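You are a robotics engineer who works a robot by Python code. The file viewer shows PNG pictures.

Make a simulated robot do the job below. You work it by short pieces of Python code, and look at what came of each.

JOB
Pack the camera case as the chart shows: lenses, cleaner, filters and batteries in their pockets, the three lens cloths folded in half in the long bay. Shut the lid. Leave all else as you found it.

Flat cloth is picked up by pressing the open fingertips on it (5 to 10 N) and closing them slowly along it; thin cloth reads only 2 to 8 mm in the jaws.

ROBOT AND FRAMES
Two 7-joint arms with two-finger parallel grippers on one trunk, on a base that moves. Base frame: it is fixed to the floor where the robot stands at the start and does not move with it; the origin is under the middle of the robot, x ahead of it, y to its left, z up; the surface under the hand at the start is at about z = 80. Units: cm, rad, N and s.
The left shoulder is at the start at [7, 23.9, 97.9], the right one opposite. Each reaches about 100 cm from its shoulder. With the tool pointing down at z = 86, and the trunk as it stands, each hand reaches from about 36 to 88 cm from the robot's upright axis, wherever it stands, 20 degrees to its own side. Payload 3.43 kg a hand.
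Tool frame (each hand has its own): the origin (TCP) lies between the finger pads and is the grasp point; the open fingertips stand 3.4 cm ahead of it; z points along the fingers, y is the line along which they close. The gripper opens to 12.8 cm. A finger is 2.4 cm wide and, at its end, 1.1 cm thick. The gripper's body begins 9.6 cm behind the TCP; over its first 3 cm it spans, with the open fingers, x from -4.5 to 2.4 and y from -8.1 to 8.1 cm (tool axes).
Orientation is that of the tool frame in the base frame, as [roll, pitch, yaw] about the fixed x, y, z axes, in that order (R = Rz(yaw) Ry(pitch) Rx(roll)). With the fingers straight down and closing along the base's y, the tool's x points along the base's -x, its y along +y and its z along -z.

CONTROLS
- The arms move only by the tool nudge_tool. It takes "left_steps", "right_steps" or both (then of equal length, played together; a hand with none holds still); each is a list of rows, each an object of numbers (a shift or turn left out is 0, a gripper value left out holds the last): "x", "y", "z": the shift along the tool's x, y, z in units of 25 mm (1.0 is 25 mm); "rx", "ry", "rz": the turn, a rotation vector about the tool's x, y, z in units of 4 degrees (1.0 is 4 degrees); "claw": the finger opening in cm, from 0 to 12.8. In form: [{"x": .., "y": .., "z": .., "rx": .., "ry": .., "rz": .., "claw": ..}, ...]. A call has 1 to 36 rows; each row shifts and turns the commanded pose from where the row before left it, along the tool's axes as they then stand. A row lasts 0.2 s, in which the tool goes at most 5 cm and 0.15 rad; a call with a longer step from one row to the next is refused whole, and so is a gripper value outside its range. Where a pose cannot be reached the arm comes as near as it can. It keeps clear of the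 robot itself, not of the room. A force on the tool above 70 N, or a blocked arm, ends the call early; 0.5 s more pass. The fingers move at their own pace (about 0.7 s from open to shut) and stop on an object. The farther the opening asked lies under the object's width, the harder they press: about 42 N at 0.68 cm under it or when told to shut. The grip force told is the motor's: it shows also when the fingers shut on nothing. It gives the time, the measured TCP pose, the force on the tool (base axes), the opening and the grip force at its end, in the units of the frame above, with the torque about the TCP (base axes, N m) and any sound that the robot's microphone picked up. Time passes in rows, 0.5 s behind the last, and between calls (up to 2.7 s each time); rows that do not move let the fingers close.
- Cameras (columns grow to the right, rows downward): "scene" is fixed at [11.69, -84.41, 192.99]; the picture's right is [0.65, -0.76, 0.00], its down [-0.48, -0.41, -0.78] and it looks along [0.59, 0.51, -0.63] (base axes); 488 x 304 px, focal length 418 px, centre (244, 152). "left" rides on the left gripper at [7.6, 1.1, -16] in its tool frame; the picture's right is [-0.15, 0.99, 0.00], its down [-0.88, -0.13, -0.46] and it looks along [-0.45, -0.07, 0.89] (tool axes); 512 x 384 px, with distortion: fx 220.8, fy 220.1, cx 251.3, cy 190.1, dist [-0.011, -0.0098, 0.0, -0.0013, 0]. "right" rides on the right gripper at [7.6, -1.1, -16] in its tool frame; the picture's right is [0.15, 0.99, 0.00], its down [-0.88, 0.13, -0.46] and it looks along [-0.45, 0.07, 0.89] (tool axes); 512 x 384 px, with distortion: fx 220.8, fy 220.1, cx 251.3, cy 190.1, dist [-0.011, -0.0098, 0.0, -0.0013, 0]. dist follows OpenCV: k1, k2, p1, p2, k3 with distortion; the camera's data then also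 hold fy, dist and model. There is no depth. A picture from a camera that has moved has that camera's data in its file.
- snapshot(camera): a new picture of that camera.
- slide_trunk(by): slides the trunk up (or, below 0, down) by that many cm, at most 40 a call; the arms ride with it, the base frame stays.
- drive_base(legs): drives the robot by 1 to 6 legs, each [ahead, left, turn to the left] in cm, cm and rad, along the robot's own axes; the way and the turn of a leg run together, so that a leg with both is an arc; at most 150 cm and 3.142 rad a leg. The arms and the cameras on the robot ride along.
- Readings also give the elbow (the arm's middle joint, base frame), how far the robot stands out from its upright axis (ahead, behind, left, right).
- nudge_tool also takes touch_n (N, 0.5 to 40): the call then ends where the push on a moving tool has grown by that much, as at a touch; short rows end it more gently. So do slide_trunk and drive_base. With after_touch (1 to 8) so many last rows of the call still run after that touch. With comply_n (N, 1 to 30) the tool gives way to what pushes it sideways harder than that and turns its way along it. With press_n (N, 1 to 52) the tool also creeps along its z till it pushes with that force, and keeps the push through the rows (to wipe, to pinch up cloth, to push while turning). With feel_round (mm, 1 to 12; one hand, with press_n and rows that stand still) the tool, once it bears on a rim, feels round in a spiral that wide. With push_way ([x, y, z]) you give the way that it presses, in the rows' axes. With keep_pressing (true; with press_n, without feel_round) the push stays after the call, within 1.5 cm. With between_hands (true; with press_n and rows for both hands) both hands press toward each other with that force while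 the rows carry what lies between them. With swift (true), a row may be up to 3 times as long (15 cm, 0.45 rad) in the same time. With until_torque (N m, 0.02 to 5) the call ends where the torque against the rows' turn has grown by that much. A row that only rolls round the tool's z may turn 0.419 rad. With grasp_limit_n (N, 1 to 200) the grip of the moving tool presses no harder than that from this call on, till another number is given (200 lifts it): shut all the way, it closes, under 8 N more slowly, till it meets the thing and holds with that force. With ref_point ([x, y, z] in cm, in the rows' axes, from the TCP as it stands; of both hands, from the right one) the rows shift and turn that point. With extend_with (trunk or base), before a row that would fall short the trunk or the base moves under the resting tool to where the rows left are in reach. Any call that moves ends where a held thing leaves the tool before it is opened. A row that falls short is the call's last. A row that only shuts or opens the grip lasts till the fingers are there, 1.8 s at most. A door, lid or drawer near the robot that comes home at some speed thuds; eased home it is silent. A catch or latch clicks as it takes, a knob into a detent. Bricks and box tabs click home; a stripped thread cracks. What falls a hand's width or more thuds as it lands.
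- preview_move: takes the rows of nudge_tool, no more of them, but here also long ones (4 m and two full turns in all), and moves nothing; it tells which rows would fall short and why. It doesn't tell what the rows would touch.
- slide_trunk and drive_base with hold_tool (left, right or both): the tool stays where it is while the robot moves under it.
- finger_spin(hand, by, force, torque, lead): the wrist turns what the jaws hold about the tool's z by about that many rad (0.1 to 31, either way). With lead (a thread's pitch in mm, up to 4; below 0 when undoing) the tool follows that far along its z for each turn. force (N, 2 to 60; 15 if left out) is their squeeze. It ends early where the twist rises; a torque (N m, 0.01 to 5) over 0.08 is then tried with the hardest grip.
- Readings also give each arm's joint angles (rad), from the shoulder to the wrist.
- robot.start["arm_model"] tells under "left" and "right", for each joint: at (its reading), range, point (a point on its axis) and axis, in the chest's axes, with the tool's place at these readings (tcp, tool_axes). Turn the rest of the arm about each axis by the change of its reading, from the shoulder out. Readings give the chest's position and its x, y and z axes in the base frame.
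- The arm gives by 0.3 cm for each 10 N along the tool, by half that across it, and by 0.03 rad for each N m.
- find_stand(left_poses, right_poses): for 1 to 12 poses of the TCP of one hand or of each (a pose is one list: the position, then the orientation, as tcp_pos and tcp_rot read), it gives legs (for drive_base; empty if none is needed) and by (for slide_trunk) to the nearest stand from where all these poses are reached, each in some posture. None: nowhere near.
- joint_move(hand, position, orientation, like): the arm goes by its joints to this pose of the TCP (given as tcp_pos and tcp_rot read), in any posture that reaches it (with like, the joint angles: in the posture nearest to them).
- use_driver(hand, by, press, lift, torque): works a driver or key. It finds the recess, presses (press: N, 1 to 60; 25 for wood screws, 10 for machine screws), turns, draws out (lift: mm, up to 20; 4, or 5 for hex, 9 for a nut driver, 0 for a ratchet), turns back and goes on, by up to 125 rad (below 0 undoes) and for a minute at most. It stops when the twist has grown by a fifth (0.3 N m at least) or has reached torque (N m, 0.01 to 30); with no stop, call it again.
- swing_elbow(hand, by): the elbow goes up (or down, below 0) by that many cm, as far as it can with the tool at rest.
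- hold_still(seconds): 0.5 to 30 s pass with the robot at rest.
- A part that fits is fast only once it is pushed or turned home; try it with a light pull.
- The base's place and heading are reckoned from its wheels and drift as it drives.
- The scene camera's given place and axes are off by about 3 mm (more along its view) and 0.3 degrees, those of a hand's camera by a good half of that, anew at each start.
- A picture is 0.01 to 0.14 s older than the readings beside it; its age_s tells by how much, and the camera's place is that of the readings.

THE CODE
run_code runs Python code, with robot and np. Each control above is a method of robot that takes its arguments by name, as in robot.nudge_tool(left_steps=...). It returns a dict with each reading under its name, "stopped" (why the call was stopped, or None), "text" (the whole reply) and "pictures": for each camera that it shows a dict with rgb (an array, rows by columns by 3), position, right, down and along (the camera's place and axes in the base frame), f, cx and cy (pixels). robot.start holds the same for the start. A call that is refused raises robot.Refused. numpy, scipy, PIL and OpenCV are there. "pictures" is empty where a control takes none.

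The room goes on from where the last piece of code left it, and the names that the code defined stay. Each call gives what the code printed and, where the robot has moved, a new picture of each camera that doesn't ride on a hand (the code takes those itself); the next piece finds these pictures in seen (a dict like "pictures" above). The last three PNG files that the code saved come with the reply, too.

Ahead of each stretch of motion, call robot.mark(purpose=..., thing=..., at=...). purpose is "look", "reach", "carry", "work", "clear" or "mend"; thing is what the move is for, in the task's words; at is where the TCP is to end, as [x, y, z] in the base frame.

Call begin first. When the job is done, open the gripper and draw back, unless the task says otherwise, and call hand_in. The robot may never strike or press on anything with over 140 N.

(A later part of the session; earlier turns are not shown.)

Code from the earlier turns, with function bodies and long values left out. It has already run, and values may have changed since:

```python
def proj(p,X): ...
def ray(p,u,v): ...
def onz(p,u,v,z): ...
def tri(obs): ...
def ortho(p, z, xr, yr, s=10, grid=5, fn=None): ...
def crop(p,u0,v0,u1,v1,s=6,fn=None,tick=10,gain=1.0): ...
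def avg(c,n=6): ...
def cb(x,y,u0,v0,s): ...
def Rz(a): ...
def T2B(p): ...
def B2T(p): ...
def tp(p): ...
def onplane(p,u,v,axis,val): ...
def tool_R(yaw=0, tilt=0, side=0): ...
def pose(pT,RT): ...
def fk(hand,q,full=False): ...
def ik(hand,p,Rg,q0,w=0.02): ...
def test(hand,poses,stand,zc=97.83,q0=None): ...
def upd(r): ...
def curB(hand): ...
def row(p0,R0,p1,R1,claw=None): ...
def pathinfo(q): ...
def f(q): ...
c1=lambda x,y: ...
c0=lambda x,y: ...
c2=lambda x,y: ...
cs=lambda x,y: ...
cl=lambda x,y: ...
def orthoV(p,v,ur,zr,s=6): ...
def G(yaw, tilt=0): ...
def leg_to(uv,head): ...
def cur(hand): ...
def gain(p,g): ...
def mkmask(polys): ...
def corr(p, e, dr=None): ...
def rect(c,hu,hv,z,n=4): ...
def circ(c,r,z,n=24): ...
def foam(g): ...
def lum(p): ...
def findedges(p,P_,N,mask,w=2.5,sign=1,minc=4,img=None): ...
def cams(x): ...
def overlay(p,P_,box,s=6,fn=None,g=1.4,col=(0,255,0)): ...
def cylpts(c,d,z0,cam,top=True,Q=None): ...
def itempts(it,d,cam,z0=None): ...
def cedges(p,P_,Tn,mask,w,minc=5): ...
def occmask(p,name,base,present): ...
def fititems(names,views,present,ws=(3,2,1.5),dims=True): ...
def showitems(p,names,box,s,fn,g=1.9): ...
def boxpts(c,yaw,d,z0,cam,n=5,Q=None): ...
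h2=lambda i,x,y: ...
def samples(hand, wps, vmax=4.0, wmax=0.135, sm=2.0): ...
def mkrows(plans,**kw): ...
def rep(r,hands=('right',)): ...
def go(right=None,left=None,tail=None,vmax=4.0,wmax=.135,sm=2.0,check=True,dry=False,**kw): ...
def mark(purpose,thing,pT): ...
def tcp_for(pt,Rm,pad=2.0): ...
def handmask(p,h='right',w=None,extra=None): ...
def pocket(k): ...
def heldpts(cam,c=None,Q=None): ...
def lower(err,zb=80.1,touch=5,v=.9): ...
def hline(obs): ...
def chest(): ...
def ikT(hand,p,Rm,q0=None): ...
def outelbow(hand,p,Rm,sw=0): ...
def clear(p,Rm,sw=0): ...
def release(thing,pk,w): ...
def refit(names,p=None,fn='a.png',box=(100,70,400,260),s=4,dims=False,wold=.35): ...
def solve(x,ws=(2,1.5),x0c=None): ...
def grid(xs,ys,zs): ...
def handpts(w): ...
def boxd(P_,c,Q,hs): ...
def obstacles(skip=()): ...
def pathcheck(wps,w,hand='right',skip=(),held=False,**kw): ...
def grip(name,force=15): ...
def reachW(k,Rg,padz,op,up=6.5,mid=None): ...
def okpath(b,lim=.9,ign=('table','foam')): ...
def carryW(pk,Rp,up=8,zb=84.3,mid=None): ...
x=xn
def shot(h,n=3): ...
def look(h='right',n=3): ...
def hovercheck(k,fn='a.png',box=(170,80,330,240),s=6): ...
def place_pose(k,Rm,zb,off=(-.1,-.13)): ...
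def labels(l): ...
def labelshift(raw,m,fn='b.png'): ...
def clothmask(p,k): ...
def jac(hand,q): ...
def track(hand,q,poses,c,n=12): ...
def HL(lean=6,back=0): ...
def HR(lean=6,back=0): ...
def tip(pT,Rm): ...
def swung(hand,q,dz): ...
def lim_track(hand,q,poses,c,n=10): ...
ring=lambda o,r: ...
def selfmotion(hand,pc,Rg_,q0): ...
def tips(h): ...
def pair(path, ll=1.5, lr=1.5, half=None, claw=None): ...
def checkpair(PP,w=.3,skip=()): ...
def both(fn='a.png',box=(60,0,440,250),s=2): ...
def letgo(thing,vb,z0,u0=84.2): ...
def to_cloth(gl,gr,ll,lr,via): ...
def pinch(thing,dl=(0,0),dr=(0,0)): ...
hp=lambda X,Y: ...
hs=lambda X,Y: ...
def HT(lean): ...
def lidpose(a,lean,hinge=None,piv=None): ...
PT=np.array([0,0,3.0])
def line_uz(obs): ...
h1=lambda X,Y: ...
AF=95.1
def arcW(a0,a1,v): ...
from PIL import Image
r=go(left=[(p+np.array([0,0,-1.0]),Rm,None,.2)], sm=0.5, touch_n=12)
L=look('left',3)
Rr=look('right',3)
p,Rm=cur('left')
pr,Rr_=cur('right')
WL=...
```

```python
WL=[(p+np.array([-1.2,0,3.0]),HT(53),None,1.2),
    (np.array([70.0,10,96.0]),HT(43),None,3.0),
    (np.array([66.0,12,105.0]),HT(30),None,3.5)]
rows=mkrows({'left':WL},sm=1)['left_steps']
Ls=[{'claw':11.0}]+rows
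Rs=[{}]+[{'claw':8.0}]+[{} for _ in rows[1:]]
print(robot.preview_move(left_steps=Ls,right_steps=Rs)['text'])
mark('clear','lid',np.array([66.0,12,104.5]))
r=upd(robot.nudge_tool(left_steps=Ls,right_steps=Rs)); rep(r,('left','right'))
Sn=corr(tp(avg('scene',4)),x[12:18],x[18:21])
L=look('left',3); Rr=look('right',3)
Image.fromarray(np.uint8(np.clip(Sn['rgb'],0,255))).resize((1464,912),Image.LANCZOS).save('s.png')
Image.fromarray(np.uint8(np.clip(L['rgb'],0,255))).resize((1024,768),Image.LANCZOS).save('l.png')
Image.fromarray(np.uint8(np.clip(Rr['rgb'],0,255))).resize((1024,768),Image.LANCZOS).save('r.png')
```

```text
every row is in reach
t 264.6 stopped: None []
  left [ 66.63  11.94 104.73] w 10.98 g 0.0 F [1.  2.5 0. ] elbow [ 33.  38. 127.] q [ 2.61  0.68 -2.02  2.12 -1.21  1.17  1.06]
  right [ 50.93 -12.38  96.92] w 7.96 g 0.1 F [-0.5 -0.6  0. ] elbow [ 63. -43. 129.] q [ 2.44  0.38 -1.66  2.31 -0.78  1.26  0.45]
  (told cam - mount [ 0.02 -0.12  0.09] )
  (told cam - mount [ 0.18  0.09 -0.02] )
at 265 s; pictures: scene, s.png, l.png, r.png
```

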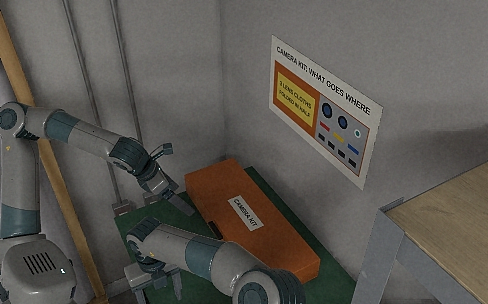

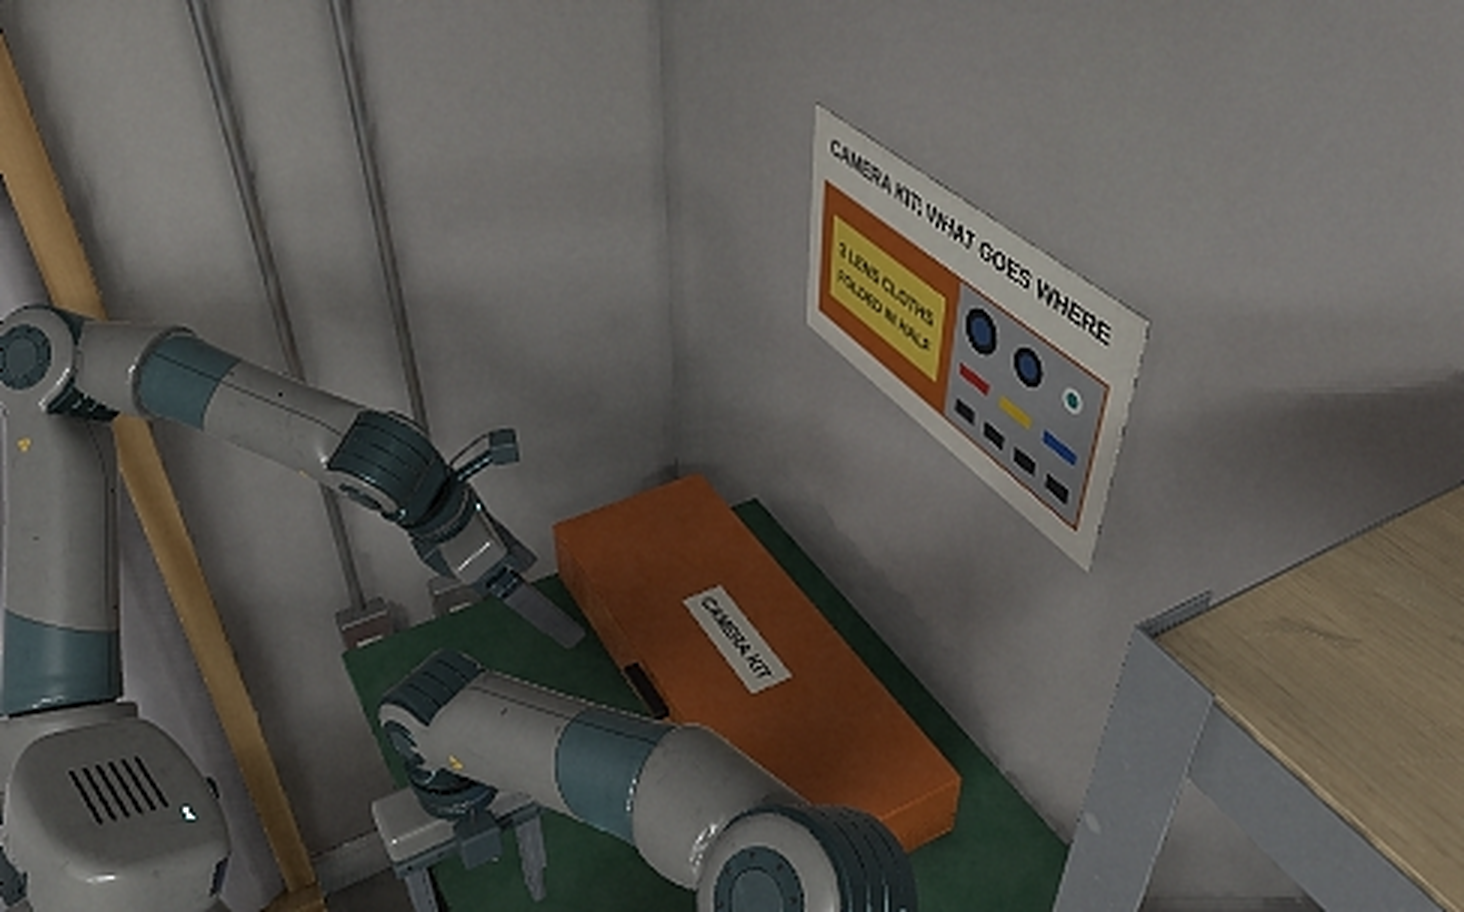

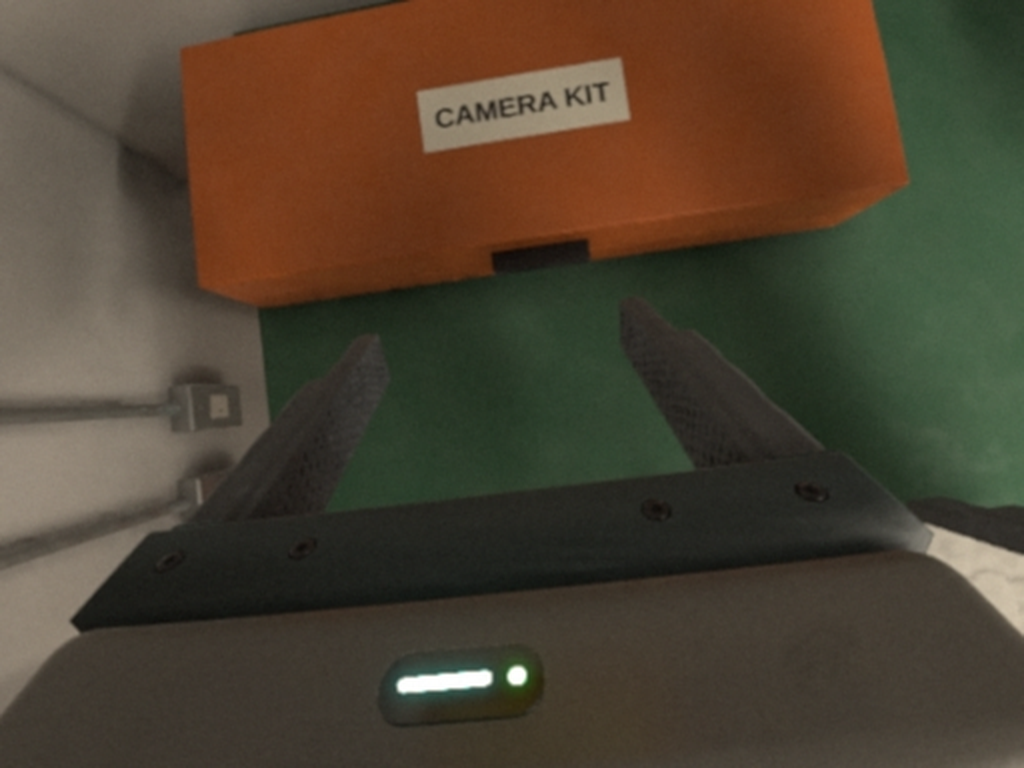

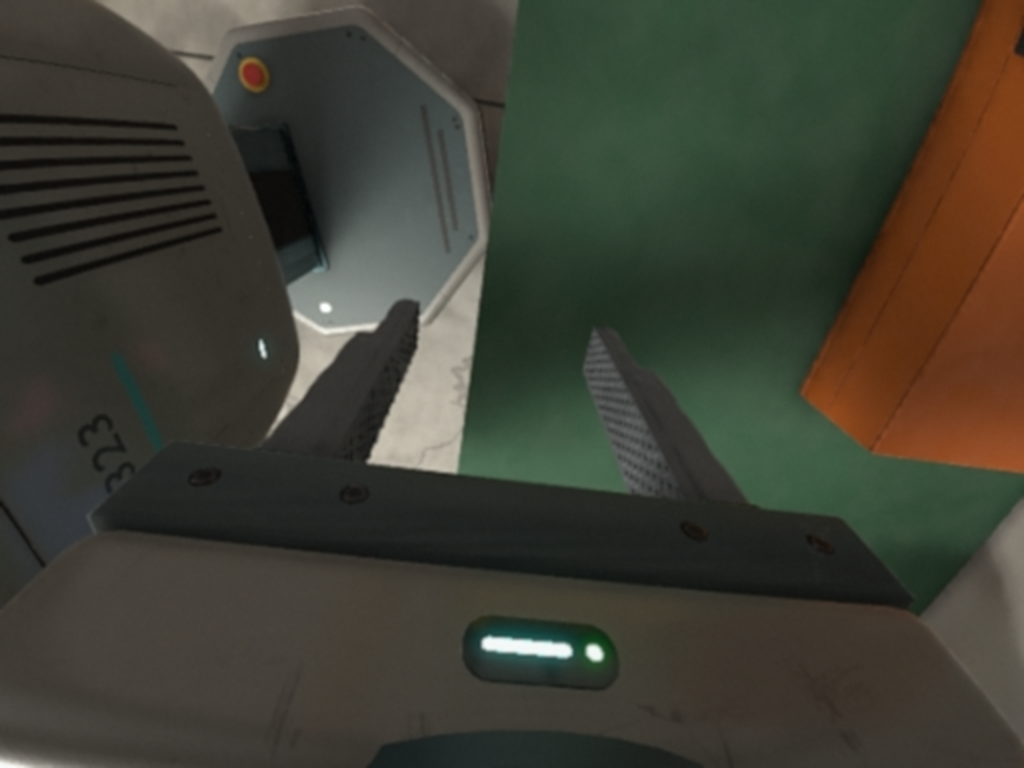

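Request:
hand_in()

```text
Handed in.
```

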